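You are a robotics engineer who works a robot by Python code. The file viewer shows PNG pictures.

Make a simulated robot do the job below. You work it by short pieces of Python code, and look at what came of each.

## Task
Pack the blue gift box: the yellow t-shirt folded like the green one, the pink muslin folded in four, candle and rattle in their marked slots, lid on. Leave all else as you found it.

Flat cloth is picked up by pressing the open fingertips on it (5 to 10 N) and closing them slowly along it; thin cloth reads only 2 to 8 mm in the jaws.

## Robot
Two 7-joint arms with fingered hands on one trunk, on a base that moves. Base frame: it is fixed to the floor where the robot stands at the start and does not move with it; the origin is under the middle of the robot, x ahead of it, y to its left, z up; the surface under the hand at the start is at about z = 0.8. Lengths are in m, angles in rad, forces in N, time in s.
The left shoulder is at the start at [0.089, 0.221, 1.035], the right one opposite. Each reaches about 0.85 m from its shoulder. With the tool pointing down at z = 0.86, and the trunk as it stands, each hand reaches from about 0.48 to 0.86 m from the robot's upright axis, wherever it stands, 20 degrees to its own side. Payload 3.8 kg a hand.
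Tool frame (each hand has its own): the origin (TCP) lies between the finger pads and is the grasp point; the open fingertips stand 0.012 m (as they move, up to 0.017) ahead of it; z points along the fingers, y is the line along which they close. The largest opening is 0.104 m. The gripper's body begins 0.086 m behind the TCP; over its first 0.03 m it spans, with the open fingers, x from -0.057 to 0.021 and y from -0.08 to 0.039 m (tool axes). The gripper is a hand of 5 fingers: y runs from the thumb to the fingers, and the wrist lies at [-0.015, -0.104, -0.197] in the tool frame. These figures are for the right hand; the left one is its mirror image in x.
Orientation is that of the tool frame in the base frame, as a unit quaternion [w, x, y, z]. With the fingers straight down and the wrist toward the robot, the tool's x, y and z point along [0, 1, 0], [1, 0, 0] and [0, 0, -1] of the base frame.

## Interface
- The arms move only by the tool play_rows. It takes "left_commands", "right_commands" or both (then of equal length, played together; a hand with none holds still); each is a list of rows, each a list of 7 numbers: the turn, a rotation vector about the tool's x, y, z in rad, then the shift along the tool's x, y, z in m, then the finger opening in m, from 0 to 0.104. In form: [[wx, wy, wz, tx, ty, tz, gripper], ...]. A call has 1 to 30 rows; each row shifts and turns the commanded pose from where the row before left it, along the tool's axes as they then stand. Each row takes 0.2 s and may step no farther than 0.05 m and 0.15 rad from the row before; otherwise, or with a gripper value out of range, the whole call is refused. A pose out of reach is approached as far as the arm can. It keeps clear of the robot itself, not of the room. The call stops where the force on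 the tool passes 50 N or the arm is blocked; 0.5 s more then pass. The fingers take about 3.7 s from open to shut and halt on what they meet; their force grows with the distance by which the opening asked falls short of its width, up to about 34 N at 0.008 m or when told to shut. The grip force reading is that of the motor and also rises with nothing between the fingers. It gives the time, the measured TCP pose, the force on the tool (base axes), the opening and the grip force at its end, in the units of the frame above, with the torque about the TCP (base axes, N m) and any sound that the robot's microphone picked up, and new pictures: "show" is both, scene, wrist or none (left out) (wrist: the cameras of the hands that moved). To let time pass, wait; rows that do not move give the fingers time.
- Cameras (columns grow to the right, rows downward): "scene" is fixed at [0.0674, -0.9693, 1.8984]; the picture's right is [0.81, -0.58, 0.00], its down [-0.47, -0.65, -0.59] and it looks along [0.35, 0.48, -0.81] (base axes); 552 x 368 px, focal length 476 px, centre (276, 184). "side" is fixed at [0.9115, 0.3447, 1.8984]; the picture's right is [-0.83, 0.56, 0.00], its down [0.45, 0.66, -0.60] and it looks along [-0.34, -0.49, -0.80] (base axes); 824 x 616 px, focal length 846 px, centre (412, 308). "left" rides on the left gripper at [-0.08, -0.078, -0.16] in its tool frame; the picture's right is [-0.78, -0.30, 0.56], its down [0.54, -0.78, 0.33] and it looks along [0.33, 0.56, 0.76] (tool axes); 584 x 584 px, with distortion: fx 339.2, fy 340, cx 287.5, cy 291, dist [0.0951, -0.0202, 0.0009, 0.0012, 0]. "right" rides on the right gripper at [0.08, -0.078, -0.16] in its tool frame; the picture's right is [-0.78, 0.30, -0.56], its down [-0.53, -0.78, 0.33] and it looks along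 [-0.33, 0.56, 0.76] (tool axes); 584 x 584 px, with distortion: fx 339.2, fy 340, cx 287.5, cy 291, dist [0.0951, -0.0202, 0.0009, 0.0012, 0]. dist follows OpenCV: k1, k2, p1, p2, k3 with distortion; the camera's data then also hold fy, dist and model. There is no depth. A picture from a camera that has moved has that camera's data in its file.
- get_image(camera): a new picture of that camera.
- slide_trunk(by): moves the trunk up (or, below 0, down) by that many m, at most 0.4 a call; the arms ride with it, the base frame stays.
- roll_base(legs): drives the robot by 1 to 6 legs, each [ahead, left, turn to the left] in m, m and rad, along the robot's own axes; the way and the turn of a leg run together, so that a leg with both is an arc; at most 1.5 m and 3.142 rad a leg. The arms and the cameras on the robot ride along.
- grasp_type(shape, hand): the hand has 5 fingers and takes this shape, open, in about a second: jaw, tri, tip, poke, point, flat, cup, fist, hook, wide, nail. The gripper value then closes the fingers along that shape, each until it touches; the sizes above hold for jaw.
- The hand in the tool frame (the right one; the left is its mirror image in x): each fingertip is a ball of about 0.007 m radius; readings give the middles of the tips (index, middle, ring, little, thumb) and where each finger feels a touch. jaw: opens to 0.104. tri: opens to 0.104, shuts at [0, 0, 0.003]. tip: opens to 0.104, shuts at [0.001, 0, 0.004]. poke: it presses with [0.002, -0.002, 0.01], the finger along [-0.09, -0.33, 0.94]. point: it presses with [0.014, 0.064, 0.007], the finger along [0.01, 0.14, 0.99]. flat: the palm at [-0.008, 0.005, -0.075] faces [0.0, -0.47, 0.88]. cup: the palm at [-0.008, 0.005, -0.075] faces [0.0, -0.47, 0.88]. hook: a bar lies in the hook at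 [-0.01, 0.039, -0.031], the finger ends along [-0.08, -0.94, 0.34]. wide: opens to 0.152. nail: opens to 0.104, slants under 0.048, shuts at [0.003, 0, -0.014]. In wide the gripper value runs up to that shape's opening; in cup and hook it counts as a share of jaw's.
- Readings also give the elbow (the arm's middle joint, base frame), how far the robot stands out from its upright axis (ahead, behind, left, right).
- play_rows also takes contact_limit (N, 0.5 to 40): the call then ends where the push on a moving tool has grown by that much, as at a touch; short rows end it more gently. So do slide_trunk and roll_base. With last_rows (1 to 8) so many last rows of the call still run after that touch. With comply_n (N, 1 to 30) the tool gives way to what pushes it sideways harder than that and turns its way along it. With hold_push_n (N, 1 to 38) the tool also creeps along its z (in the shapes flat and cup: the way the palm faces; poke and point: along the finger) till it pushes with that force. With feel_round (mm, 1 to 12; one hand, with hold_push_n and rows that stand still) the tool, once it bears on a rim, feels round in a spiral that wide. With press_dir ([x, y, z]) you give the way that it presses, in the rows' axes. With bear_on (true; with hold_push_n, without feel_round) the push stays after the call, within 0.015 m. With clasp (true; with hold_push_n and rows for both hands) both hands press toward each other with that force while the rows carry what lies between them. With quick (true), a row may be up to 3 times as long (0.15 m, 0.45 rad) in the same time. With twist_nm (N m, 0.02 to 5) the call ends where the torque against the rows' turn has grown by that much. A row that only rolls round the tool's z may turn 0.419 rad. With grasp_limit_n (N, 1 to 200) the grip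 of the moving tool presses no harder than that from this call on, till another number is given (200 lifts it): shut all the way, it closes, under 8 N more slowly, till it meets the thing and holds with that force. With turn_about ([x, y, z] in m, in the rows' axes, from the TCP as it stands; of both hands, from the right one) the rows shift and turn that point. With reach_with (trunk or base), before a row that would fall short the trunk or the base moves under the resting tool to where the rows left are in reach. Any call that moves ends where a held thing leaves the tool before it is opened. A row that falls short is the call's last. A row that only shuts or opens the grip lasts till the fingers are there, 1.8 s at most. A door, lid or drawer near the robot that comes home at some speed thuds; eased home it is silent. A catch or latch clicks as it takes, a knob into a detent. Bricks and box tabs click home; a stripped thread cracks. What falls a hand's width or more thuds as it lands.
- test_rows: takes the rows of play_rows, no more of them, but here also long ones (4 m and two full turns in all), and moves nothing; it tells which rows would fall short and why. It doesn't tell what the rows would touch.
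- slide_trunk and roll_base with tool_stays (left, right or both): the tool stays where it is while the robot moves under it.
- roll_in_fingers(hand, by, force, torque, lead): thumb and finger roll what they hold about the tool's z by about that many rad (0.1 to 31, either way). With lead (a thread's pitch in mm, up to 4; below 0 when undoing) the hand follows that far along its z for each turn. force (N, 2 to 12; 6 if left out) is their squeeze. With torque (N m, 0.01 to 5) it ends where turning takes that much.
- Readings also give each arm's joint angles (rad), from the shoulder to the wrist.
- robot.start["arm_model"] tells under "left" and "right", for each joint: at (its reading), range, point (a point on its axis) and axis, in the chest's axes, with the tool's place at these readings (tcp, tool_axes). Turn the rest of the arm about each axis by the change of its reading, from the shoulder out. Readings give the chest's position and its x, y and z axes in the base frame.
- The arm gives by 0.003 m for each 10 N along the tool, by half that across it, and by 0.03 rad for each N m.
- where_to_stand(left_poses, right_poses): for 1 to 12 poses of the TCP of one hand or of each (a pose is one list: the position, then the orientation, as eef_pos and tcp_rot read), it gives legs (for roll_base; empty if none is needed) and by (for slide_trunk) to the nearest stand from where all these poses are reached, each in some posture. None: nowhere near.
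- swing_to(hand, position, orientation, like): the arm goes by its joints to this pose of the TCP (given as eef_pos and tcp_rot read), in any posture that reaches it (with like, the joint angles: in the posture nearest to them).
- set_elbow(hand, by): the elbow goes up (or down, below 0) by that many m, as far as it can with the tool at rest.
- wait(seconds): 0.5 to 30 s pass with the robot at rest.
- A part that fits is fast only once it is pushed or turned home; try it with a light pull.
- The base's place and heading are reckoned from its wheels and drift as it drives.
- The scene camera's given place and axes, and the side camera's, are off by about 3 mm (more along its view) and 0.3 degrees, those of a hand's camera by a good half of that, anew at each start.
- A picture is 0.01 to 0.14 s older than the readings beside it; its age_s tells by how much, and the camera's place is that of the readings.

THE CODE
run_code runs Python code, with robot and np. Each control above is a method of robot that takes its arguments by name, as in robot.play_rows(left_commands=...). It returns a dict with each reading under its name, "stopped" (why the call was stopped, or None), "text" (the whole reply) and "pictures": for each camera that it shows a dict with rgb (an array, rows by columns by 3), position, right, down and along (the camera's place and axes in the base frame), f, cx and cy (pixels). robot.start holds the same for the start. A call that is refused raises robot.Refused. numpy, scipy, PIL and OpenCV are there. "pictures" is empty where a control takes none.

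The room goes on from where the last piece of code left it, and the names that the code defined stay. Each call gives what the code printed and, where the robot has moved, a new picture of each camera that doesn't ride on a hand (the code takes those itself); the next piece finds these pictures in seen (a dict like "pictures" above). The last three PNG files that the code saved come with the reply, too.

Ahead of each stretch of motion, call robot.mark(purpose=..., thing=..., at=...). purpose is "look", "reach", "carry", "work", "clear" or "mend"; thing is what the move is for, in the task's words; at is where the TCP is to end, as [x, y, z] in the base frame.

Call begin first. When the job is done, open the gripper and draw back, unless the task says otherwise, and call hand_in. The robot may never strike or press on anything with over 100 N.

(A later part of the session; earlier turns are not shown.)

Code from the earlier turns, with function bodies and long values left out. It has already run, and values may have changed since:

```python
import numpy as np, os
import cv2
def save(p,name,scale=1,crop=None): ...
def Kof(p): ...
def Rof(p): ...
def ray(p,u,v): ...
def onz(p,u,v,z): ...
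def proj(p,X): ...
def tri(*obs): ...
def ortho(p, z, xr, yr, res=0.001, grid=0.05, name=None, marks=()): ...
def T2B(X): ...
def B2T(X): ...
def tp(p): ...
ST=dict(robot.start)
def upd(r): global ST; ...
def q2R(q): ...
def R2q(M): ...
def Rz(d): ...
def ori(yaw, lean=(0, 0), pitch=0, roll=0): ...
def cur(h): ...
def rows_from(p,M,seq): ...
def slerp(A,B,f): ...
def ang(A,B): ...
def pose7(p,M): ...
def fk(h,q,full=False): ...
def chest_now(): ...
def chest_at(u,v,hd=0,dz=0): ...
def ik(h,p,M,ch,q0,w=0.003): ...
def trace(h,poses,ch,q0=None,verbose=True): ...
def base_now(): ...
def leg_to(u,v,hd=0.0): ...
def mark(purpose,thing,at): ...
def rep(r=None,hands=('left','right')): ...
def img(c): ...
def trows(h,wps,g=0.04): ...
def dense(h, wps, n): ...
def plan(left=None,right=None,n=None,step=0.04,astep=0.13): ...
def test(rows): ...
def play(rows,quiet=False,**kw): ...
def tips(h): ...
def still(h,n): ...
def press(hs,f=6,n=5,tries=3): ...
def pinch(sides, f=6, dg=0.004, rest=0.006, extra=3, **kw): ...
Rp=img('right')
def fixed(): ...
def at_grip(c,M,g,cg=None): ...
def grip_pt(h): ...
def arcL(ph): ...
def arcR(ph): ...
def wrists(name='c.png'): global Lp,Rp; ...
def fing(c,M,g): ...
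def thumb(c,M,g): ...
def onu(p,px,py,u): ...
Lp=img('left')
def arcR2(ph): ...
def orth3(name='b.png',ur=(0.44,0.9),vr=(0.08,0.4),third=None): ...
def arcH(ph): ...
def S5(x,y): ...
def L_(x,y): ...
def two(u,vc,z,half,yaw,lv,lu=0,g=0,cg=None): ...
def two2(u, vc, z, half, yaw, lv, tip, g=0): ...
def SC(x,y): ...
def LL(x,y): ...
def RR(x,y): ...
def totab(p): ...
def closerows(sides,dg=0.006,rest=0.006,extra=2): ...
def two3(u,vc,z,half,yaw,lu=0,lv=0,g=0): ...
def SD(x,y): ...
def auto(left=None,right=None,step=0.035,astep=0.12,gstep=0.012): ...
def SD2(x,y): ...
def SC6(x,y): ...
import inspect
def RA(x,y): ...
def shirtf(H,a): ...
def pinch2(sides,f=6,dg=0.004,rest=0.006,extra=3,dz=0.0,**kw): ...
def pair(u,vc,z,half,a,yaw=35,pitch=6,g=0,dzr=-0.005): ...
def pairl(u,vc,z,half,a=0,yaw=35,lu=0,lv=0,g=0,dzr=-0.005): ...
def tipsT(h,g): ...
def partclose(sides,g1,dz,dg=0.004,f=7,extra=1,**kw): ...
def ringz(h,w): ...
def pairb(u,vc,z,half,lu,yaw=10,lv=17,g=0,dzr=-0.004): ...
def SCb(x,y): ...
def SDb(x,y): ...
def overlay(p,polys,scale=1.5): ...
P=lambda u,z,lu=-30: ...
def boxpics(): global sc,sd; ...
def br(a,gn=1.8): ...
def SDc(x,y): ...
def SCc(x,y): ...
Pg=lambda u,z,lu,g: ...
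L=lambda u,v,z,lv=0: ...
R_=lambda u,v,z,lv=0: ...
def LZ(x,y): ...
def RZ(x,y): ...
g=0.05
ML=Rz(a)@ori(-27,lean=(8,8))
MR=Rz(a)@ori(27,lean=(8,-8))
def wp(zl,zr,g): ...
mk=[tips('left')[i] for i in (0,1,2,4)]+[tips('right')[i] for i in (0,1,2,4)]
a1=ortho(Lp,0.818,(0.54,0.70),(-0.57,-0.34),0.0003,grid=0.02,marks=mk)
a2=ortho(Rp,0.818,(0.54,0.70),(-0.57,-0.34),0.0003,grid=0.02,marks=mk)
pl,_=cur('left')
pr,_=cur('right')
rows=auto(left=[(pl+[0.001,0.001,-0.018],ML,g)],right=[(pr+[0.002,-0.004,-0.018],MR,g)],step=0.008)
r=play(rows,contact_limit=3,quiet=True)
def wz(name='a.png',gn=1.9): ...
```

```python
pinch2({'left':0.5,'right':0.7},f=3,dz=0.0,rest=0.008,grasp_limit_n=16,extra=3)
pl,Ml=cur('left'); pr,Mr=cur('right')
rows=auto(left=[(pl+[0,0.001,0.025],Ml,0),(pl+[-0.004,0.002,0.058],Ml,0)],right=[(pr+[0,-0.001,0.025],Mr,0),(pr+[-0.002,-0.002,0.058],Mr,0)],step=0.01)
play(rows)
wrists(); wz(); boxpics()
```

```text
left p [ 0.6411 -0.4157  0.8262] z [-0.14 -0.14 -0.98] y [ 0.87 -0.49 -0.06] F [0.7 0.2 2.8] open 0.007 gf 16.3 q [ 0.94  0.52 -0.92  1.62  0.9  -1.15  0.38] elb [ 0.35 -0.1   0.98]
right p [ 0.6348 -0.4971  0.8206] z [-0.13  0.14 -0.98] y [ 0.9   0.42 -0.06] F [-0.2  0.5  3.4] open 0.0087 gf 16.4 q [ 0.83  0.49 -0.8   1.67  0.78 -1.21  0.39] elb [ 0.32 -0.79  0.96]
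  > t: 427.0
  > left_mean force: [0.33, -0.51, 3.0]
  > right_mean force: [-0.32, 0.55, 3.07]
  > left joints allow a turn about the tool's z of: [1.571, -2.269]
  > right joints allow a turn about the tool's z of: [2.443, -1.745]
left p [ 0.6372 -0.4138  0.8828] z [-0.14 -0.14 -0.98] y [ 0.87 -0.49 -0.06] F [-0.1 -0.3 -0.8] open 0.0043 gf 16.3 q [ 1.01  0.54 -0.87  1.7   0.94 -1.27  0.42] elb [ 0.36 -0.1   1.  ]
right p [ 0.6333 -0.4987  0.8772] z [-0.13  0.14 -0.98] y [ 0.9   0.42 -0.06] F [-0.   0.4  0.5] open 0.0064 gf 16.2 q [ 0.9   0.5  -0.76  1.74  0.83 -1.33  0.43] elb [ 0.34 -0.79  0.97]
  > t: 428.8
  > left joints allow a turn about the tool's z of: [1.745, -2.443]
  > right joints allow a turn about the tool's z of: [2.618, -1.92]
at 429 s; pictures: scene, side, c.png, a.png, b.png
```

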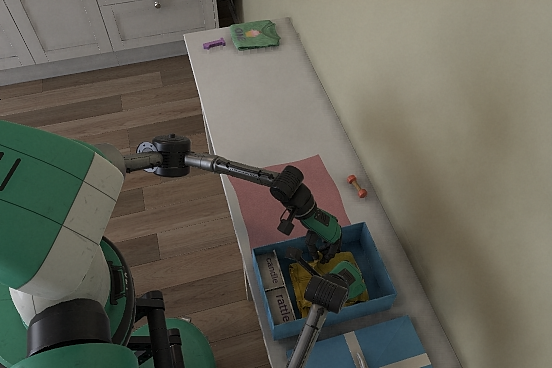

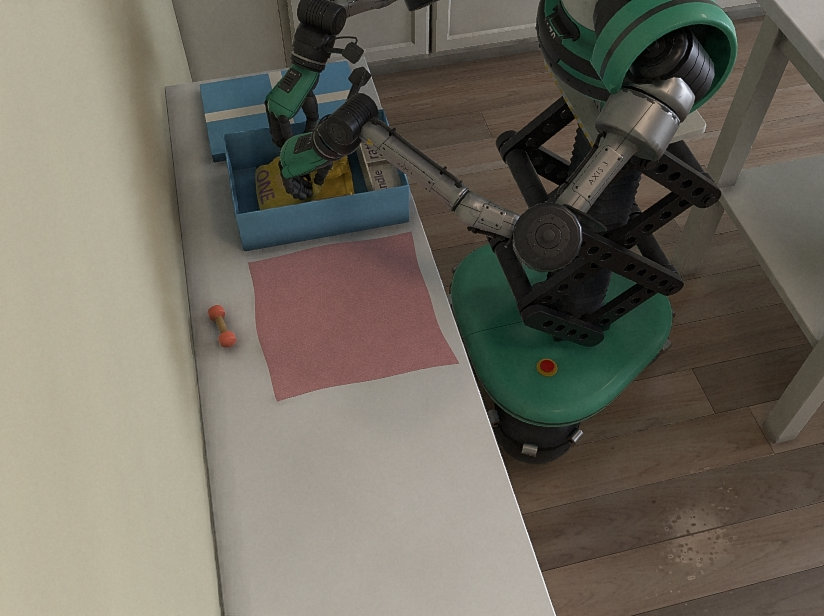

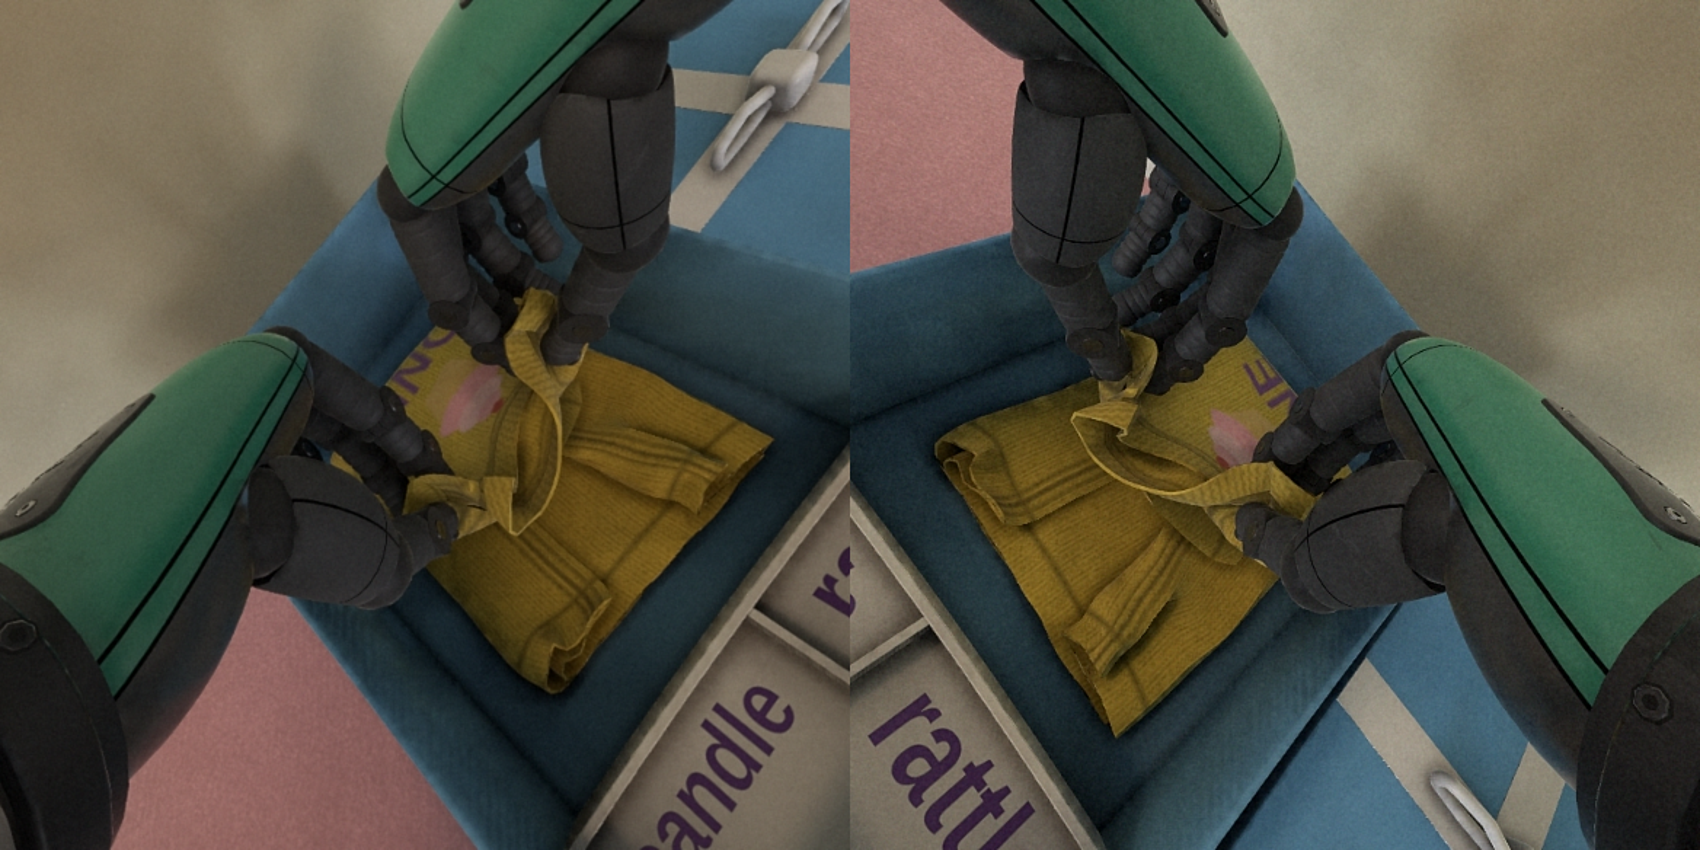

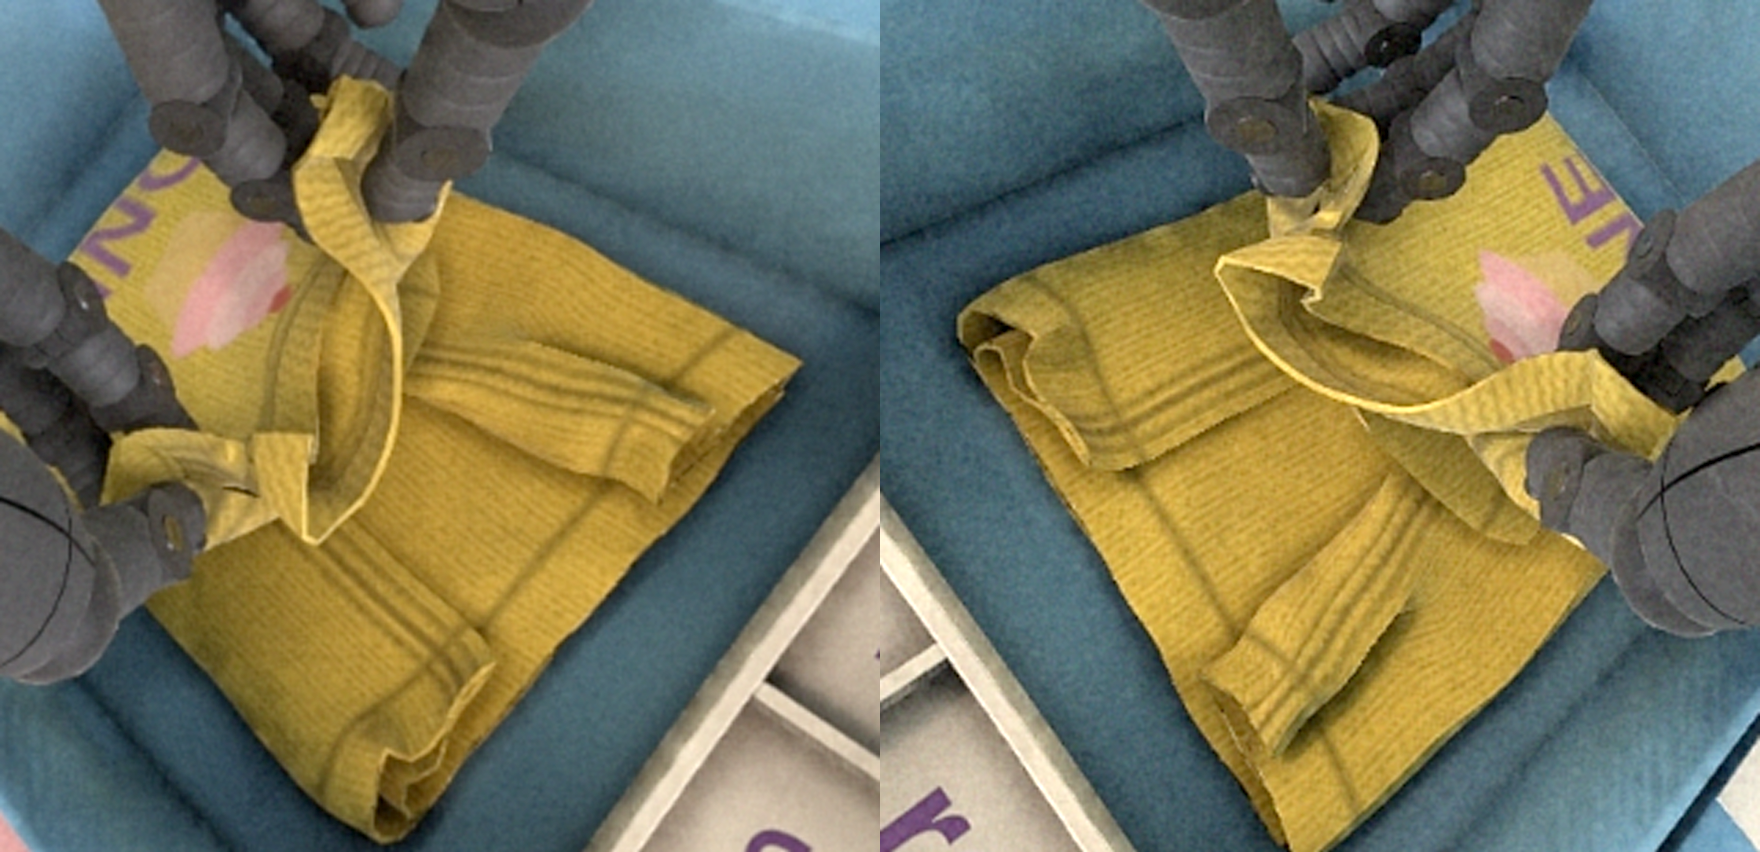

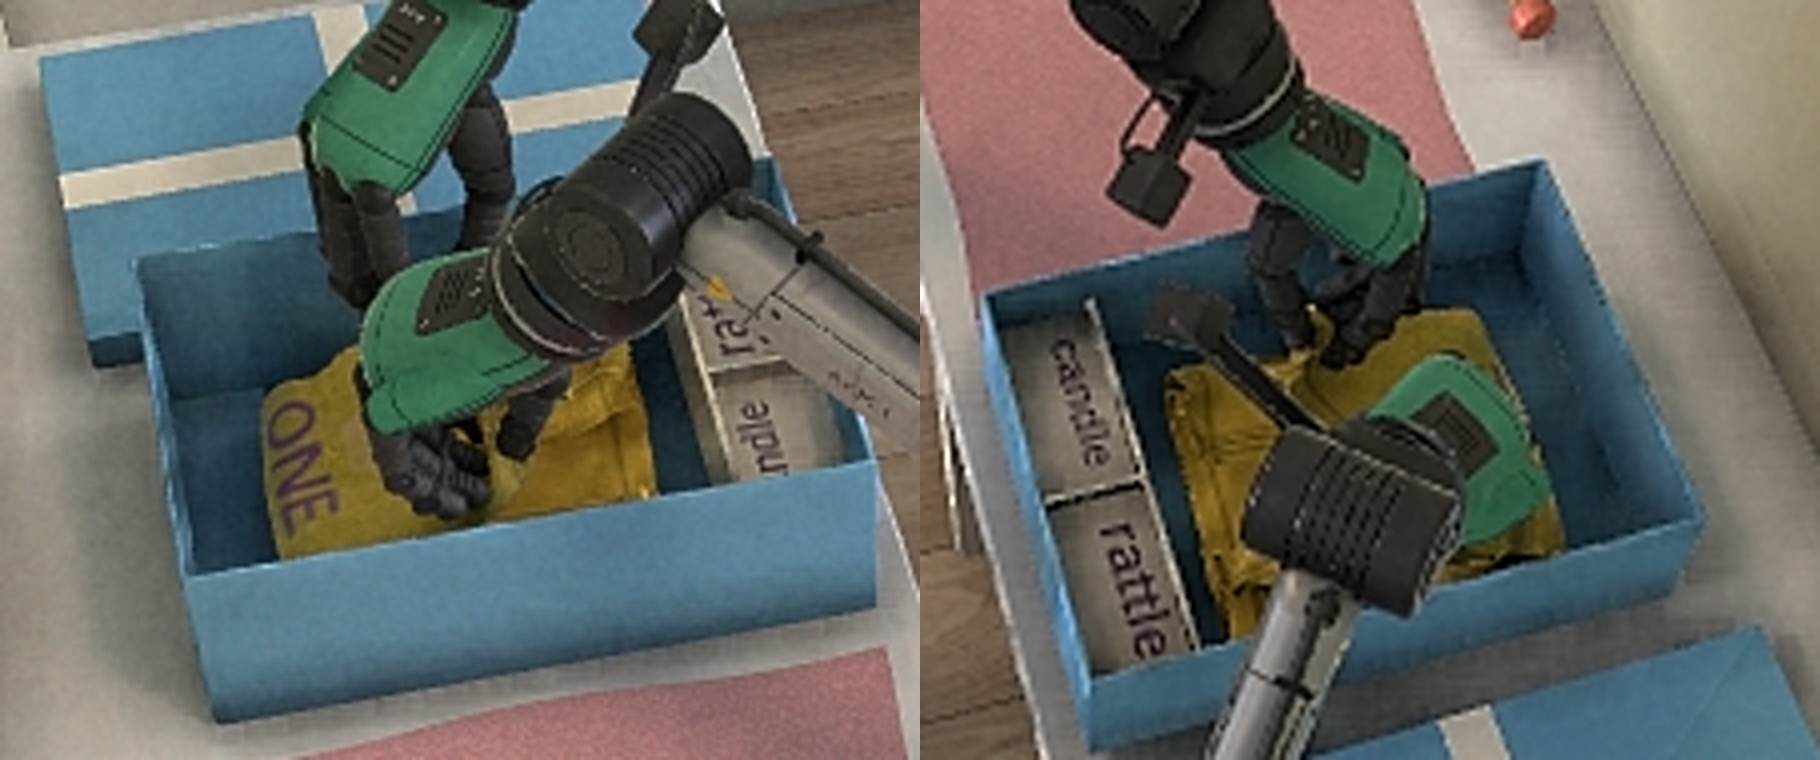

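```python
def Pb(u,z,lu,g=0,half=0.0435,vc=-0.4555):
    F=shirtf((u,vc),-2.3)
    return (F(0,half,z+0.003),Rz(-2.3)@ori(-27,lean=(lu,8)),g),(F(0,-half,z-0.003),Rz(-2.3)@ori(27,lean=(lu,-8)),g)
mark('mend','yellow t-shirt (even the halves)',[0.595,-0.455,0.85])
ws=[Pb(0.626,0.897,2),Pb(0.611,0.888,-4),Pb(0.599,0.868,-9),Pb(0.594,0.852,-12)]
rows=auto(left=[w[0] for w in ws],right=[w[1] for w in ws],step=0.008,astep=0.05)
if test(rows): play(rows)
wrists(); wz(); boxpics()
```

```text
rows 10 | every row is in reach
left p [ 0.5958 -0.4114  0.8546] z [ 0.2  -0.14 -0.97] y [ 0.84 -0.48  0.24] F [ 0.4 -0.2 -0.2] open 0.0041 gf 16.4 q [ 0.74  0.72 -0.91  2.06  0.48 -1.02  0.61] elb [ 0.29 -0.05  0.97]
right p [ 0.5917 -0.4986  0.8487] z [ 0.21  0.13 -0.97] y [0.88 0.4  0.24] F [-0.3  0.1  0.3] open 0.0064 gf 15.8 q [ 0.61  0.66 -0.8   2.09  0.38 -1.07  0.6 ] elb [ 0.27 -0.83  0.94]
  > t: 431.3
  > left joints allow a turn about the tool's z of: [3.665, -1.745]
  > right joints allow a turn about the tool's z of: [1.745, -3.665]
at 431 s; pictures: scene, side, c.png, a.png, b.png
```

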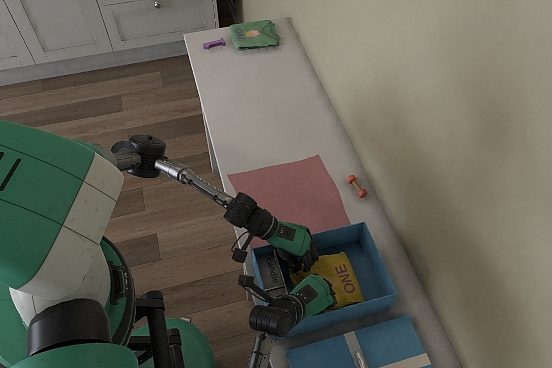

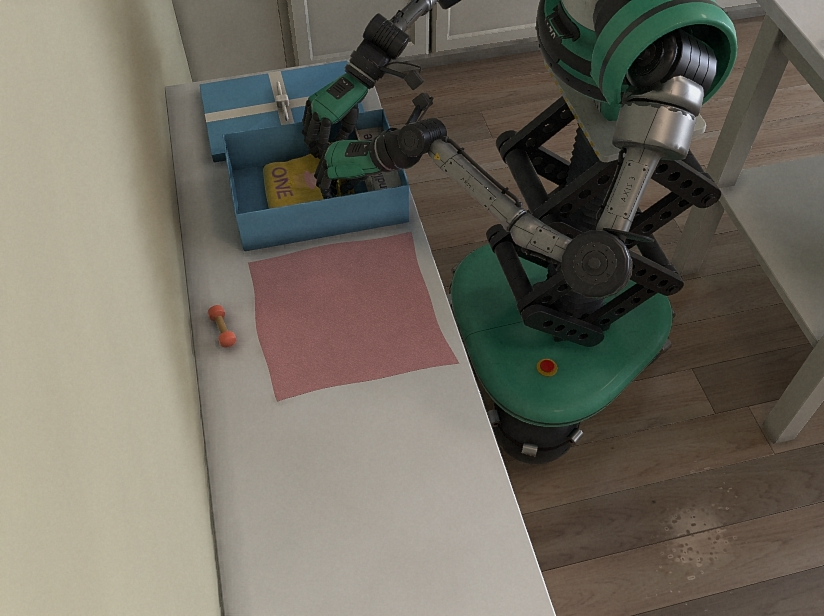

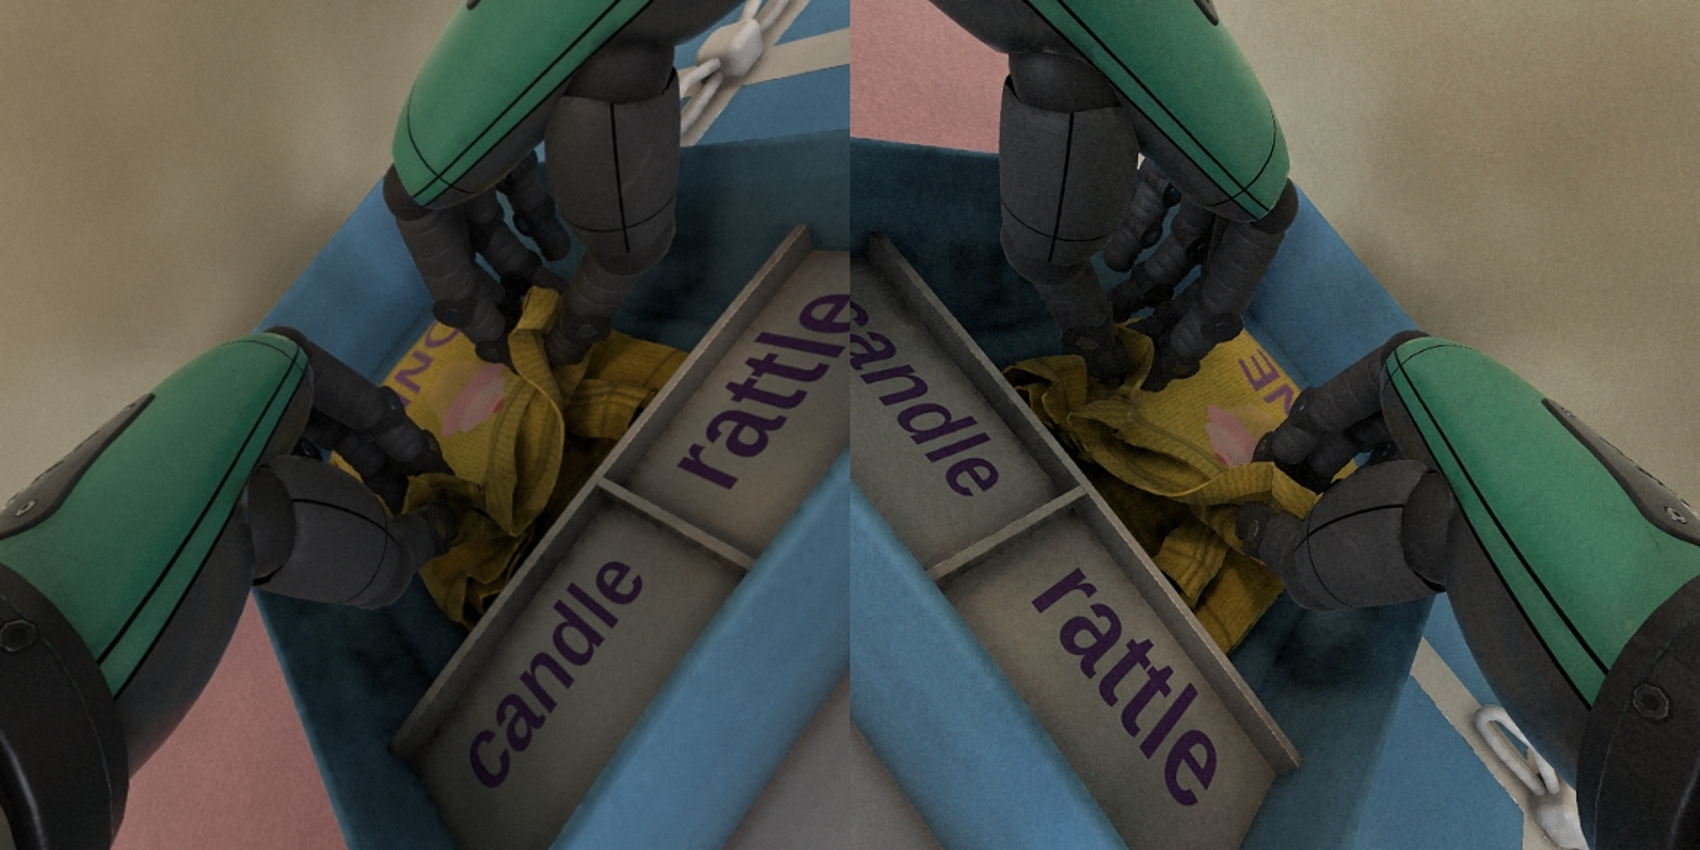

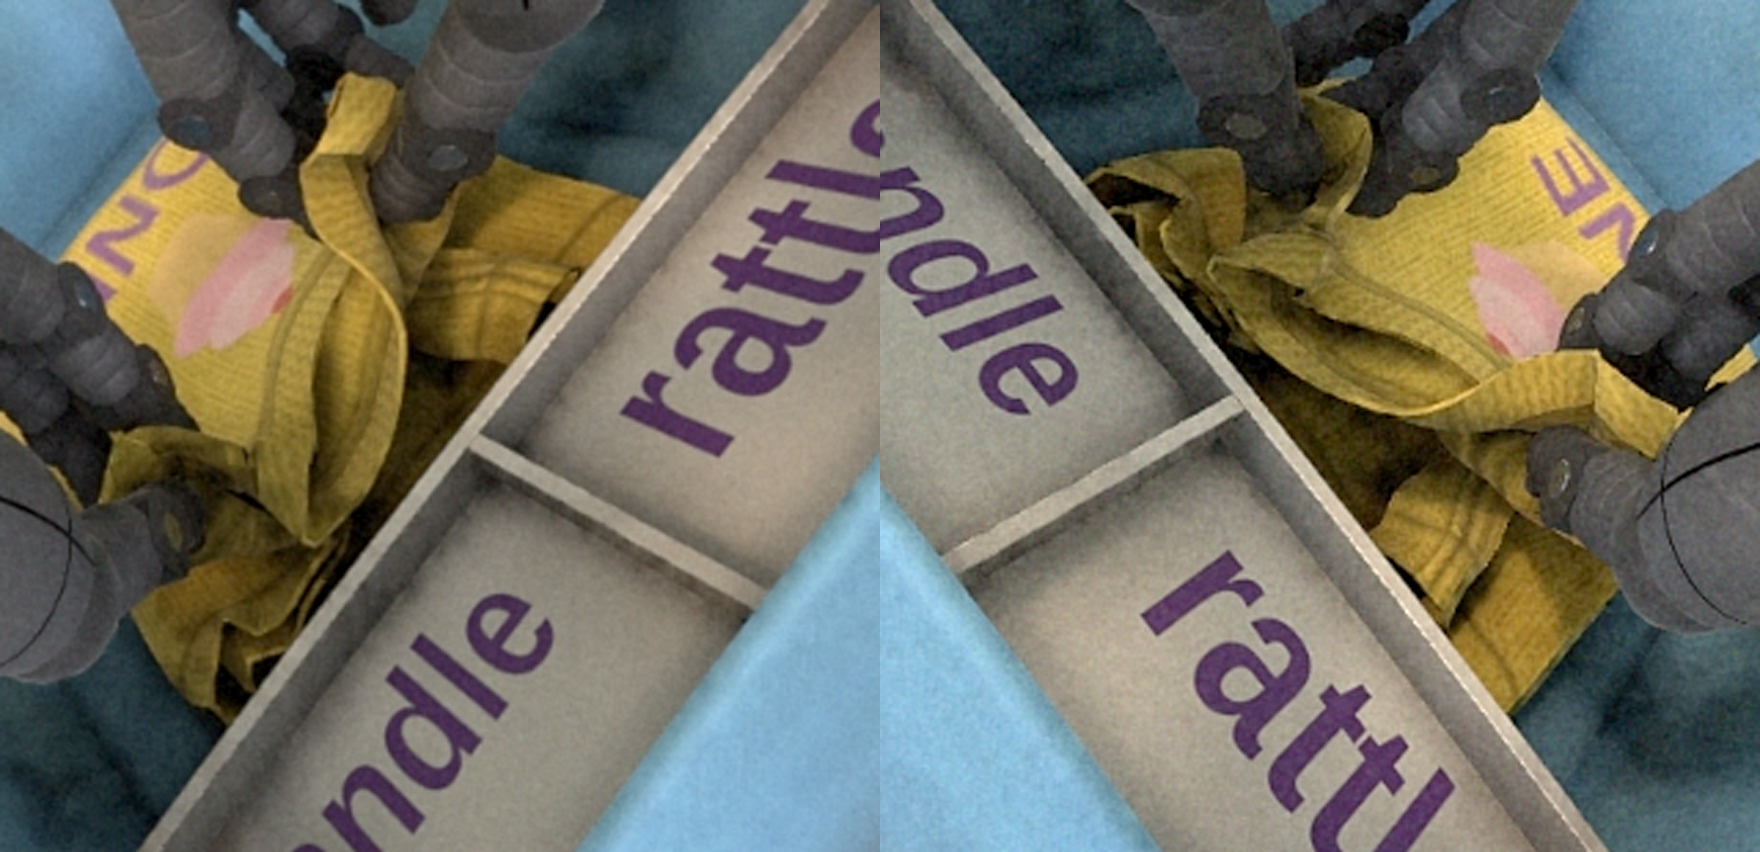

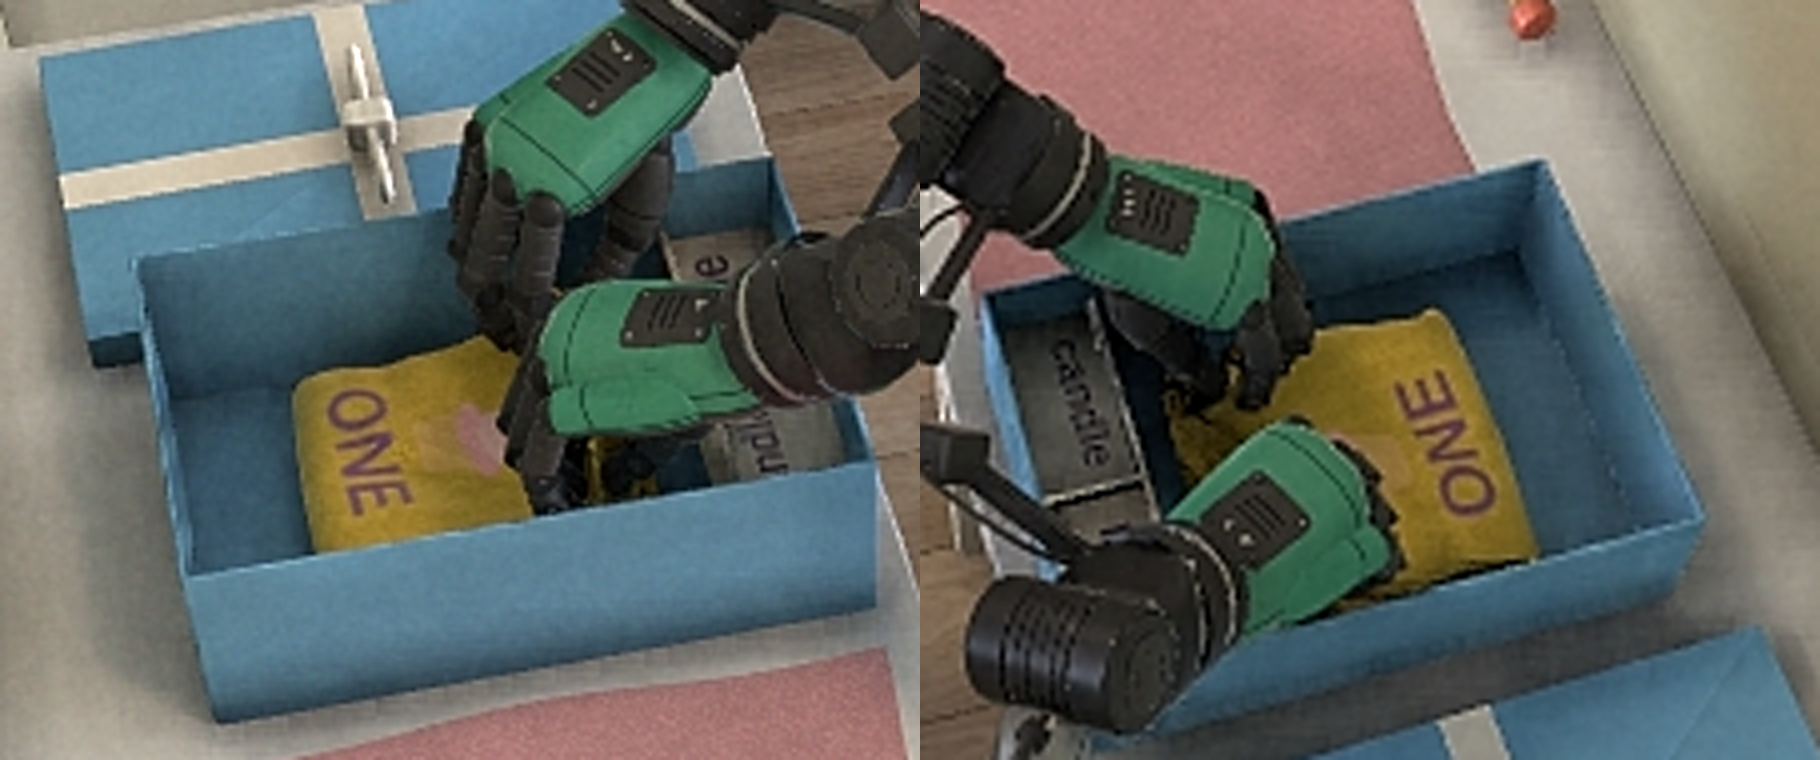

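```python
mark('clear','yellow t-shirt',[0.58,-0.455,0.92])
ws=[Pb(0.586,0.857,-12,0.024,half=0.045),Pb(0.576,0.866,-12,0.024,half=0.045),Pb(0.574,0.90,-12,0.026,half=0.046)]
rows=auto(left=[w[0] for w in ws],right=[w[1] for w in ws],step=0.01,astep=0.05,gstep=0.005)
if test(rows): play(rows)
wrists(); wz(); boxpics()
```

```text
rows 10 | every row is in reach
left p [ 0.5755 -0.4093  0.9028] z [ 0.2  -0.15 -0.97] y [ 0.85 -0.47  0.25] F [ 0.3 -0.5 -0.5] open 0.0252 gf 0.2 q [ 0.78  0.75 -0.87  2.2   0.52 -1.14  0.66] elb [ 0.3  -0.04  0.98]
right p [ 0.5721 -0.5016  0.8972] z [ 0.21  0.13 -0.97] y [0.88 0.4  0.25] F [-0.3 -0.   0.3] open 0.0249 gf 0.1 q [ 0.66  0.7  -0.77  2.22  0.44 -1.2   0.64] elb [ 0.27 -0.84  0.96]
  > t: 433.9
  > left joints allow a turn about the tool's z of: [3.665, -1.222]
  > right joints allow a turn about the tool's z of: [1.396, -3.84]
at 434 s; pictures: scene, side, c.png, a.png, b.png
```

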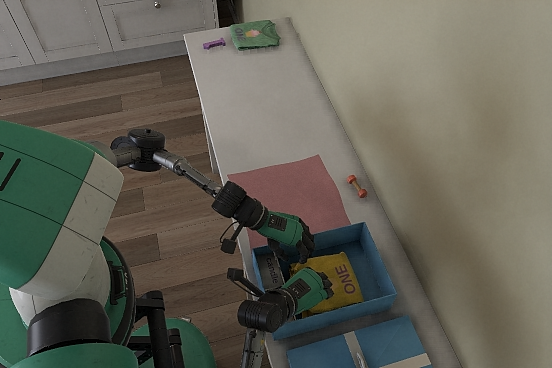

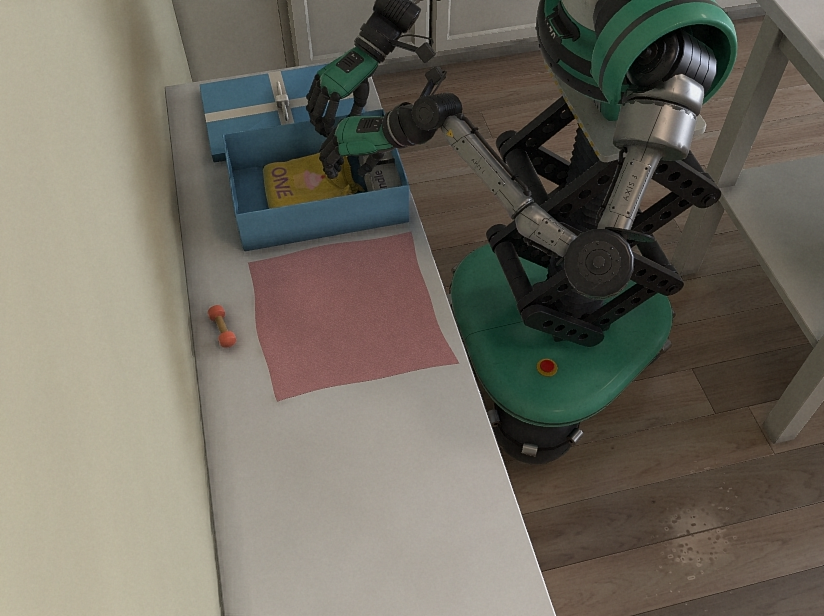

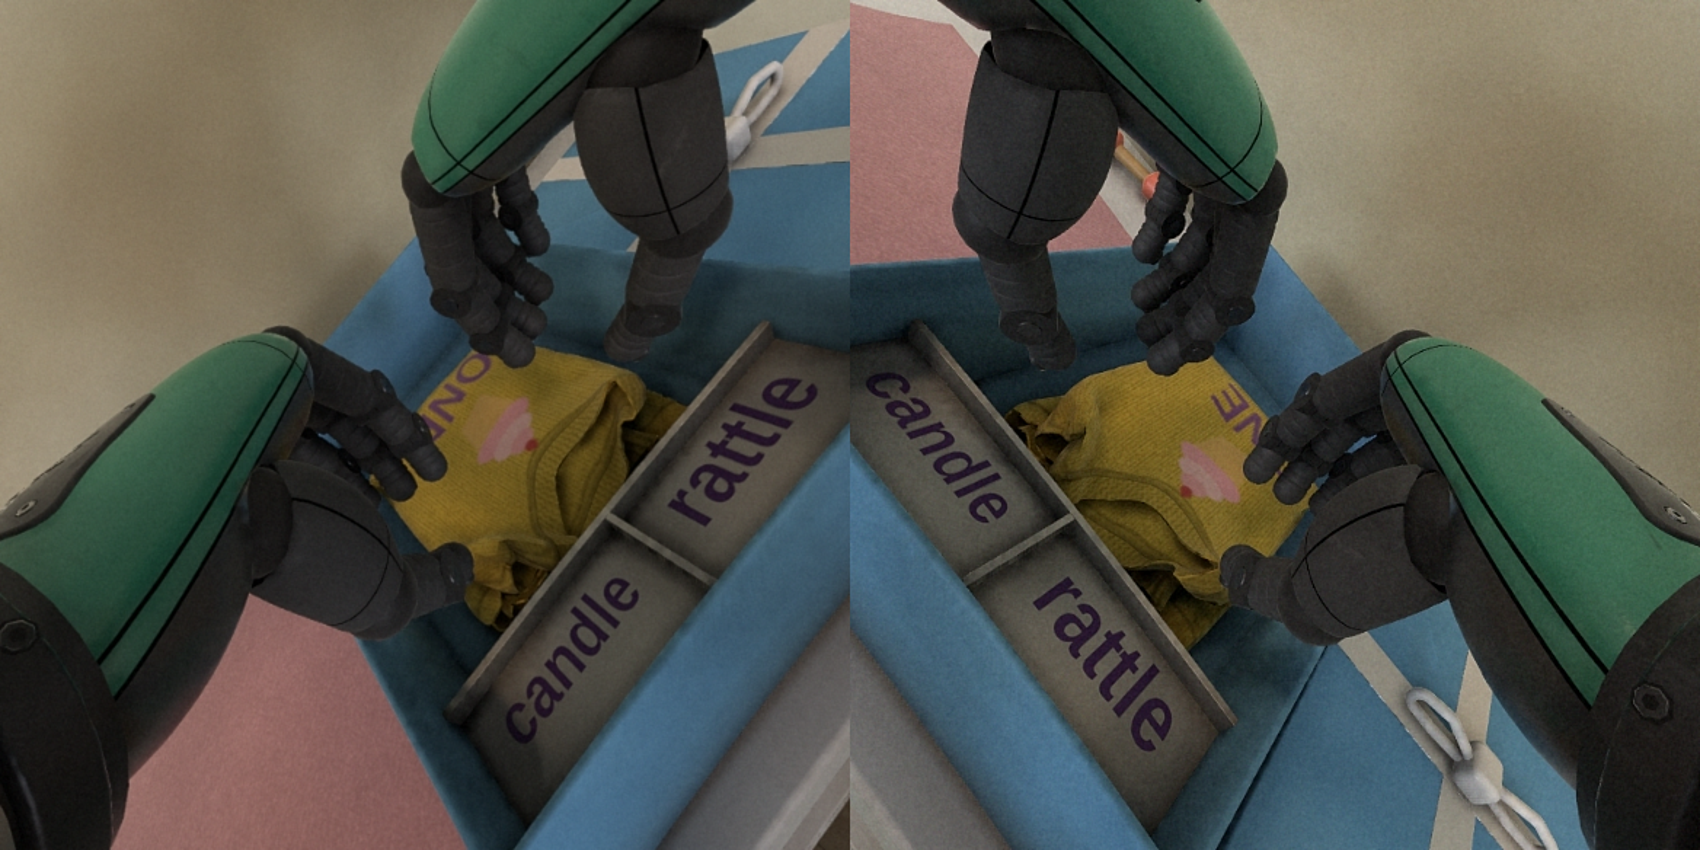

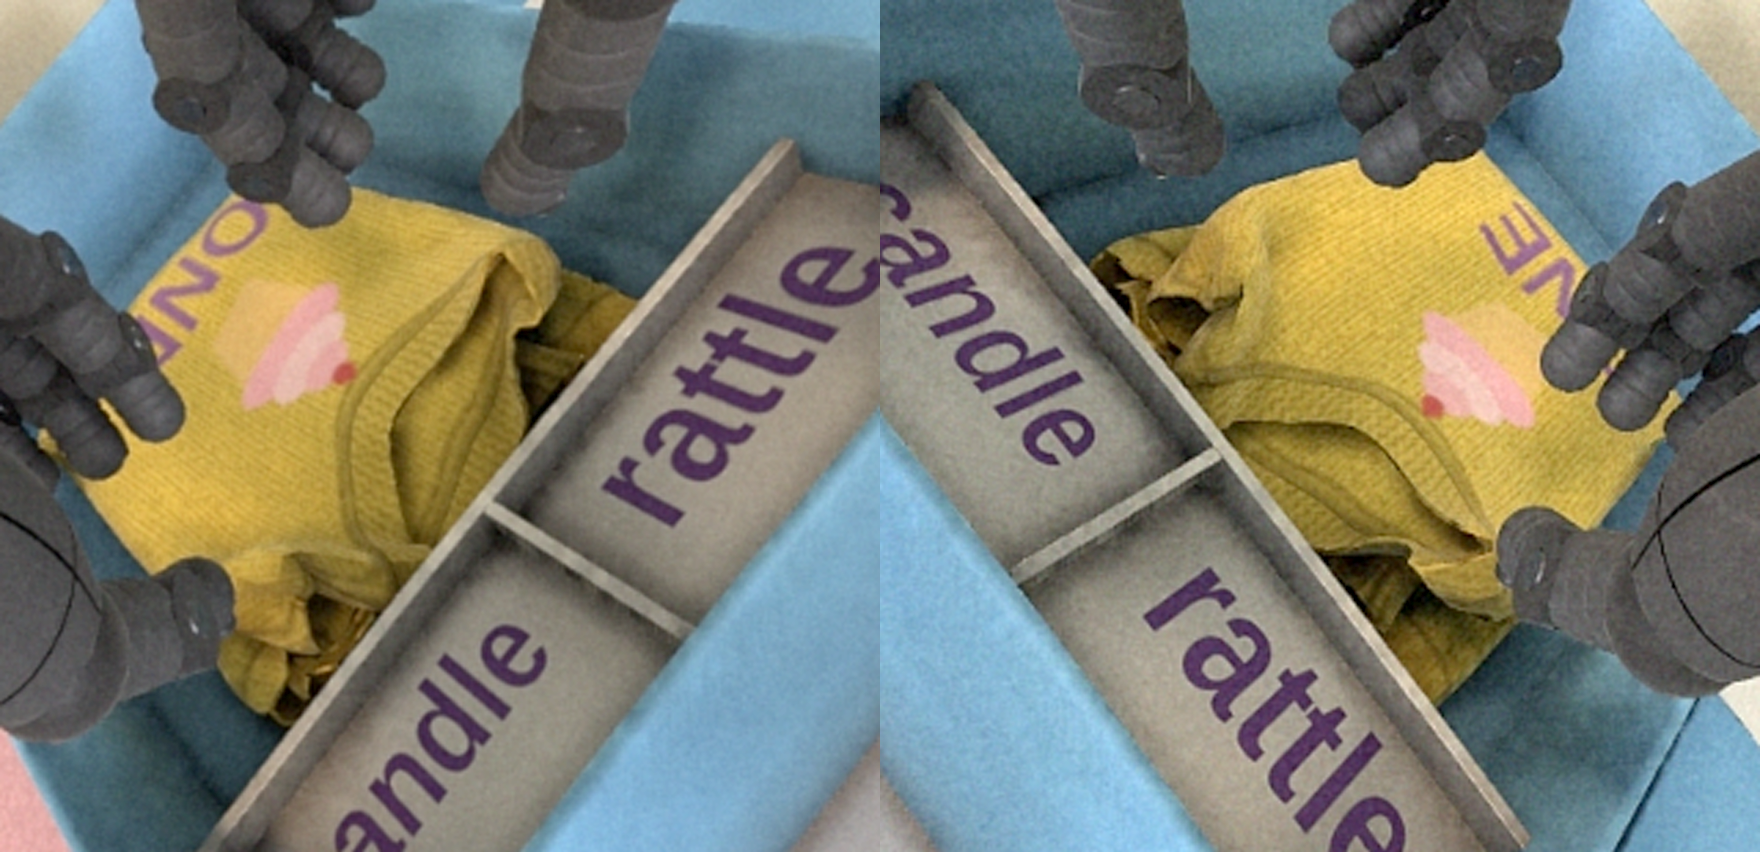

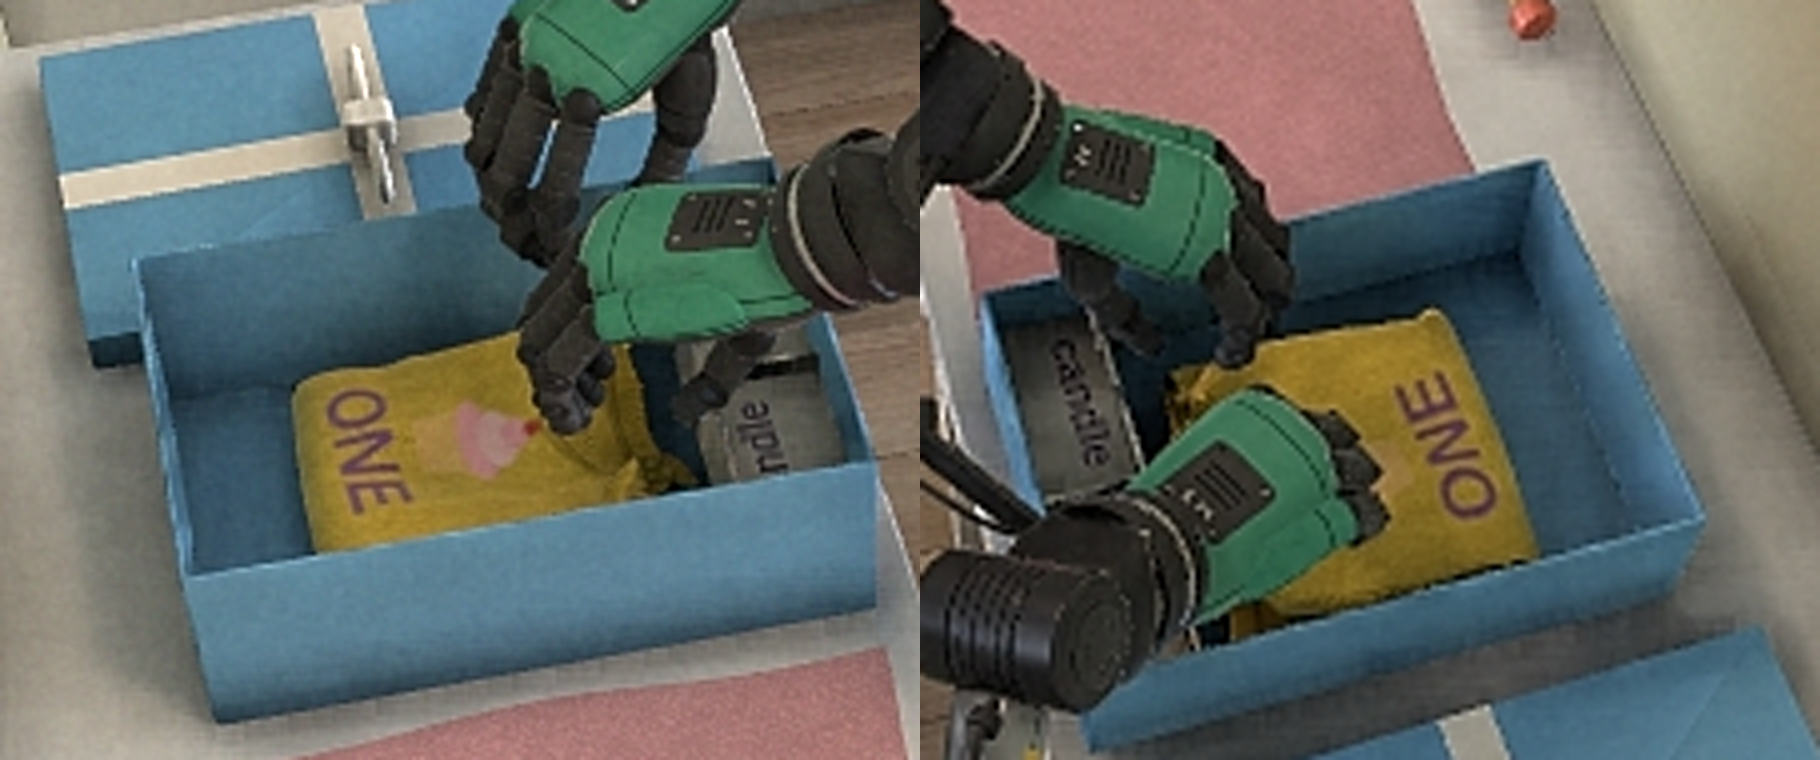

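```python
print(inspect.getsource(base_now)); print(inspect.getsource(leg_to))
def chest_rel():
    b=base_now(); cp=B2T@np.array(ST['chest position']) if isinstance(B2T,np.ndarray) else B2T(ST['chest position'])
    C=(B2T@np.array(ST['chest axes']).T) if isinstance(B2T,np.ndarray) else None
    Rb=Rz(np.degrees(b[2])); return Rb.T@(cp-[b[0],b[1],0]),Rb.T@C
CREL=chest_rel(); print(CREL)
def chest2(u,v,hd=0): return np.array([u,v,0])+Rz(hd)@CREL[0],Rz(hd)@CREL[1]
for bu,bv in ((0.135,-0.13),(0.135,-0.07)):
    ch=chest2(bu,bv); print(bu,bv)
    trace('left',[L(0.765,-0.05,0.93),L(0.765,-0.05,0.815),L(0.755,0.10,0.94,10),L(0.755,0.0,0.93),L(0.755,-0.10,0.825,-20)],ch)
    trace('right',[R_(0.515,-0.05,0.93),R_(0.515,-0.05,0.81),R_(0.505,0.10,0.94,10),R_(0.505,0.0,0.93),R_(0.505,-0.10,0.825,-20)],ch)
```

```text
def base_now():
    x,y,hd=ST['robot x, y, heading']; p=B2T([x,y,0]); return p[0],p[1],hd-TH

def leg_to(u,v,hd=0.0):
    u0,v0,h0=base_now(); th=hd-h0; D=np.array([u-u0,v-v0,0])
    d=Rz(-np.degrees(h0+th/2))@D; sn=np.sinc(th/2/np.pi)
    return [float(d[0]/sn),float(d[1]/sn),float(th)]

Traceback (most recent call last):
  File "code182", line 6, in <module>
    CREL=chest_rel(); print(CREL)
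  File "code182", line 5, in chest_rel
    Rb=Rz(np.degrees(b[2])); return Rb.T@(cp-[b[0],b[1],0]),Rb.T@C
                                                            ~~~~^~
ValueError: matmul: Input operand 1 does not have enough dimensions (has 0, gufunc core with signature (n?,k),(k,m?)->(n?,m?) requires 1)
at 434 s; pictures: none, as the robot has not moved
```

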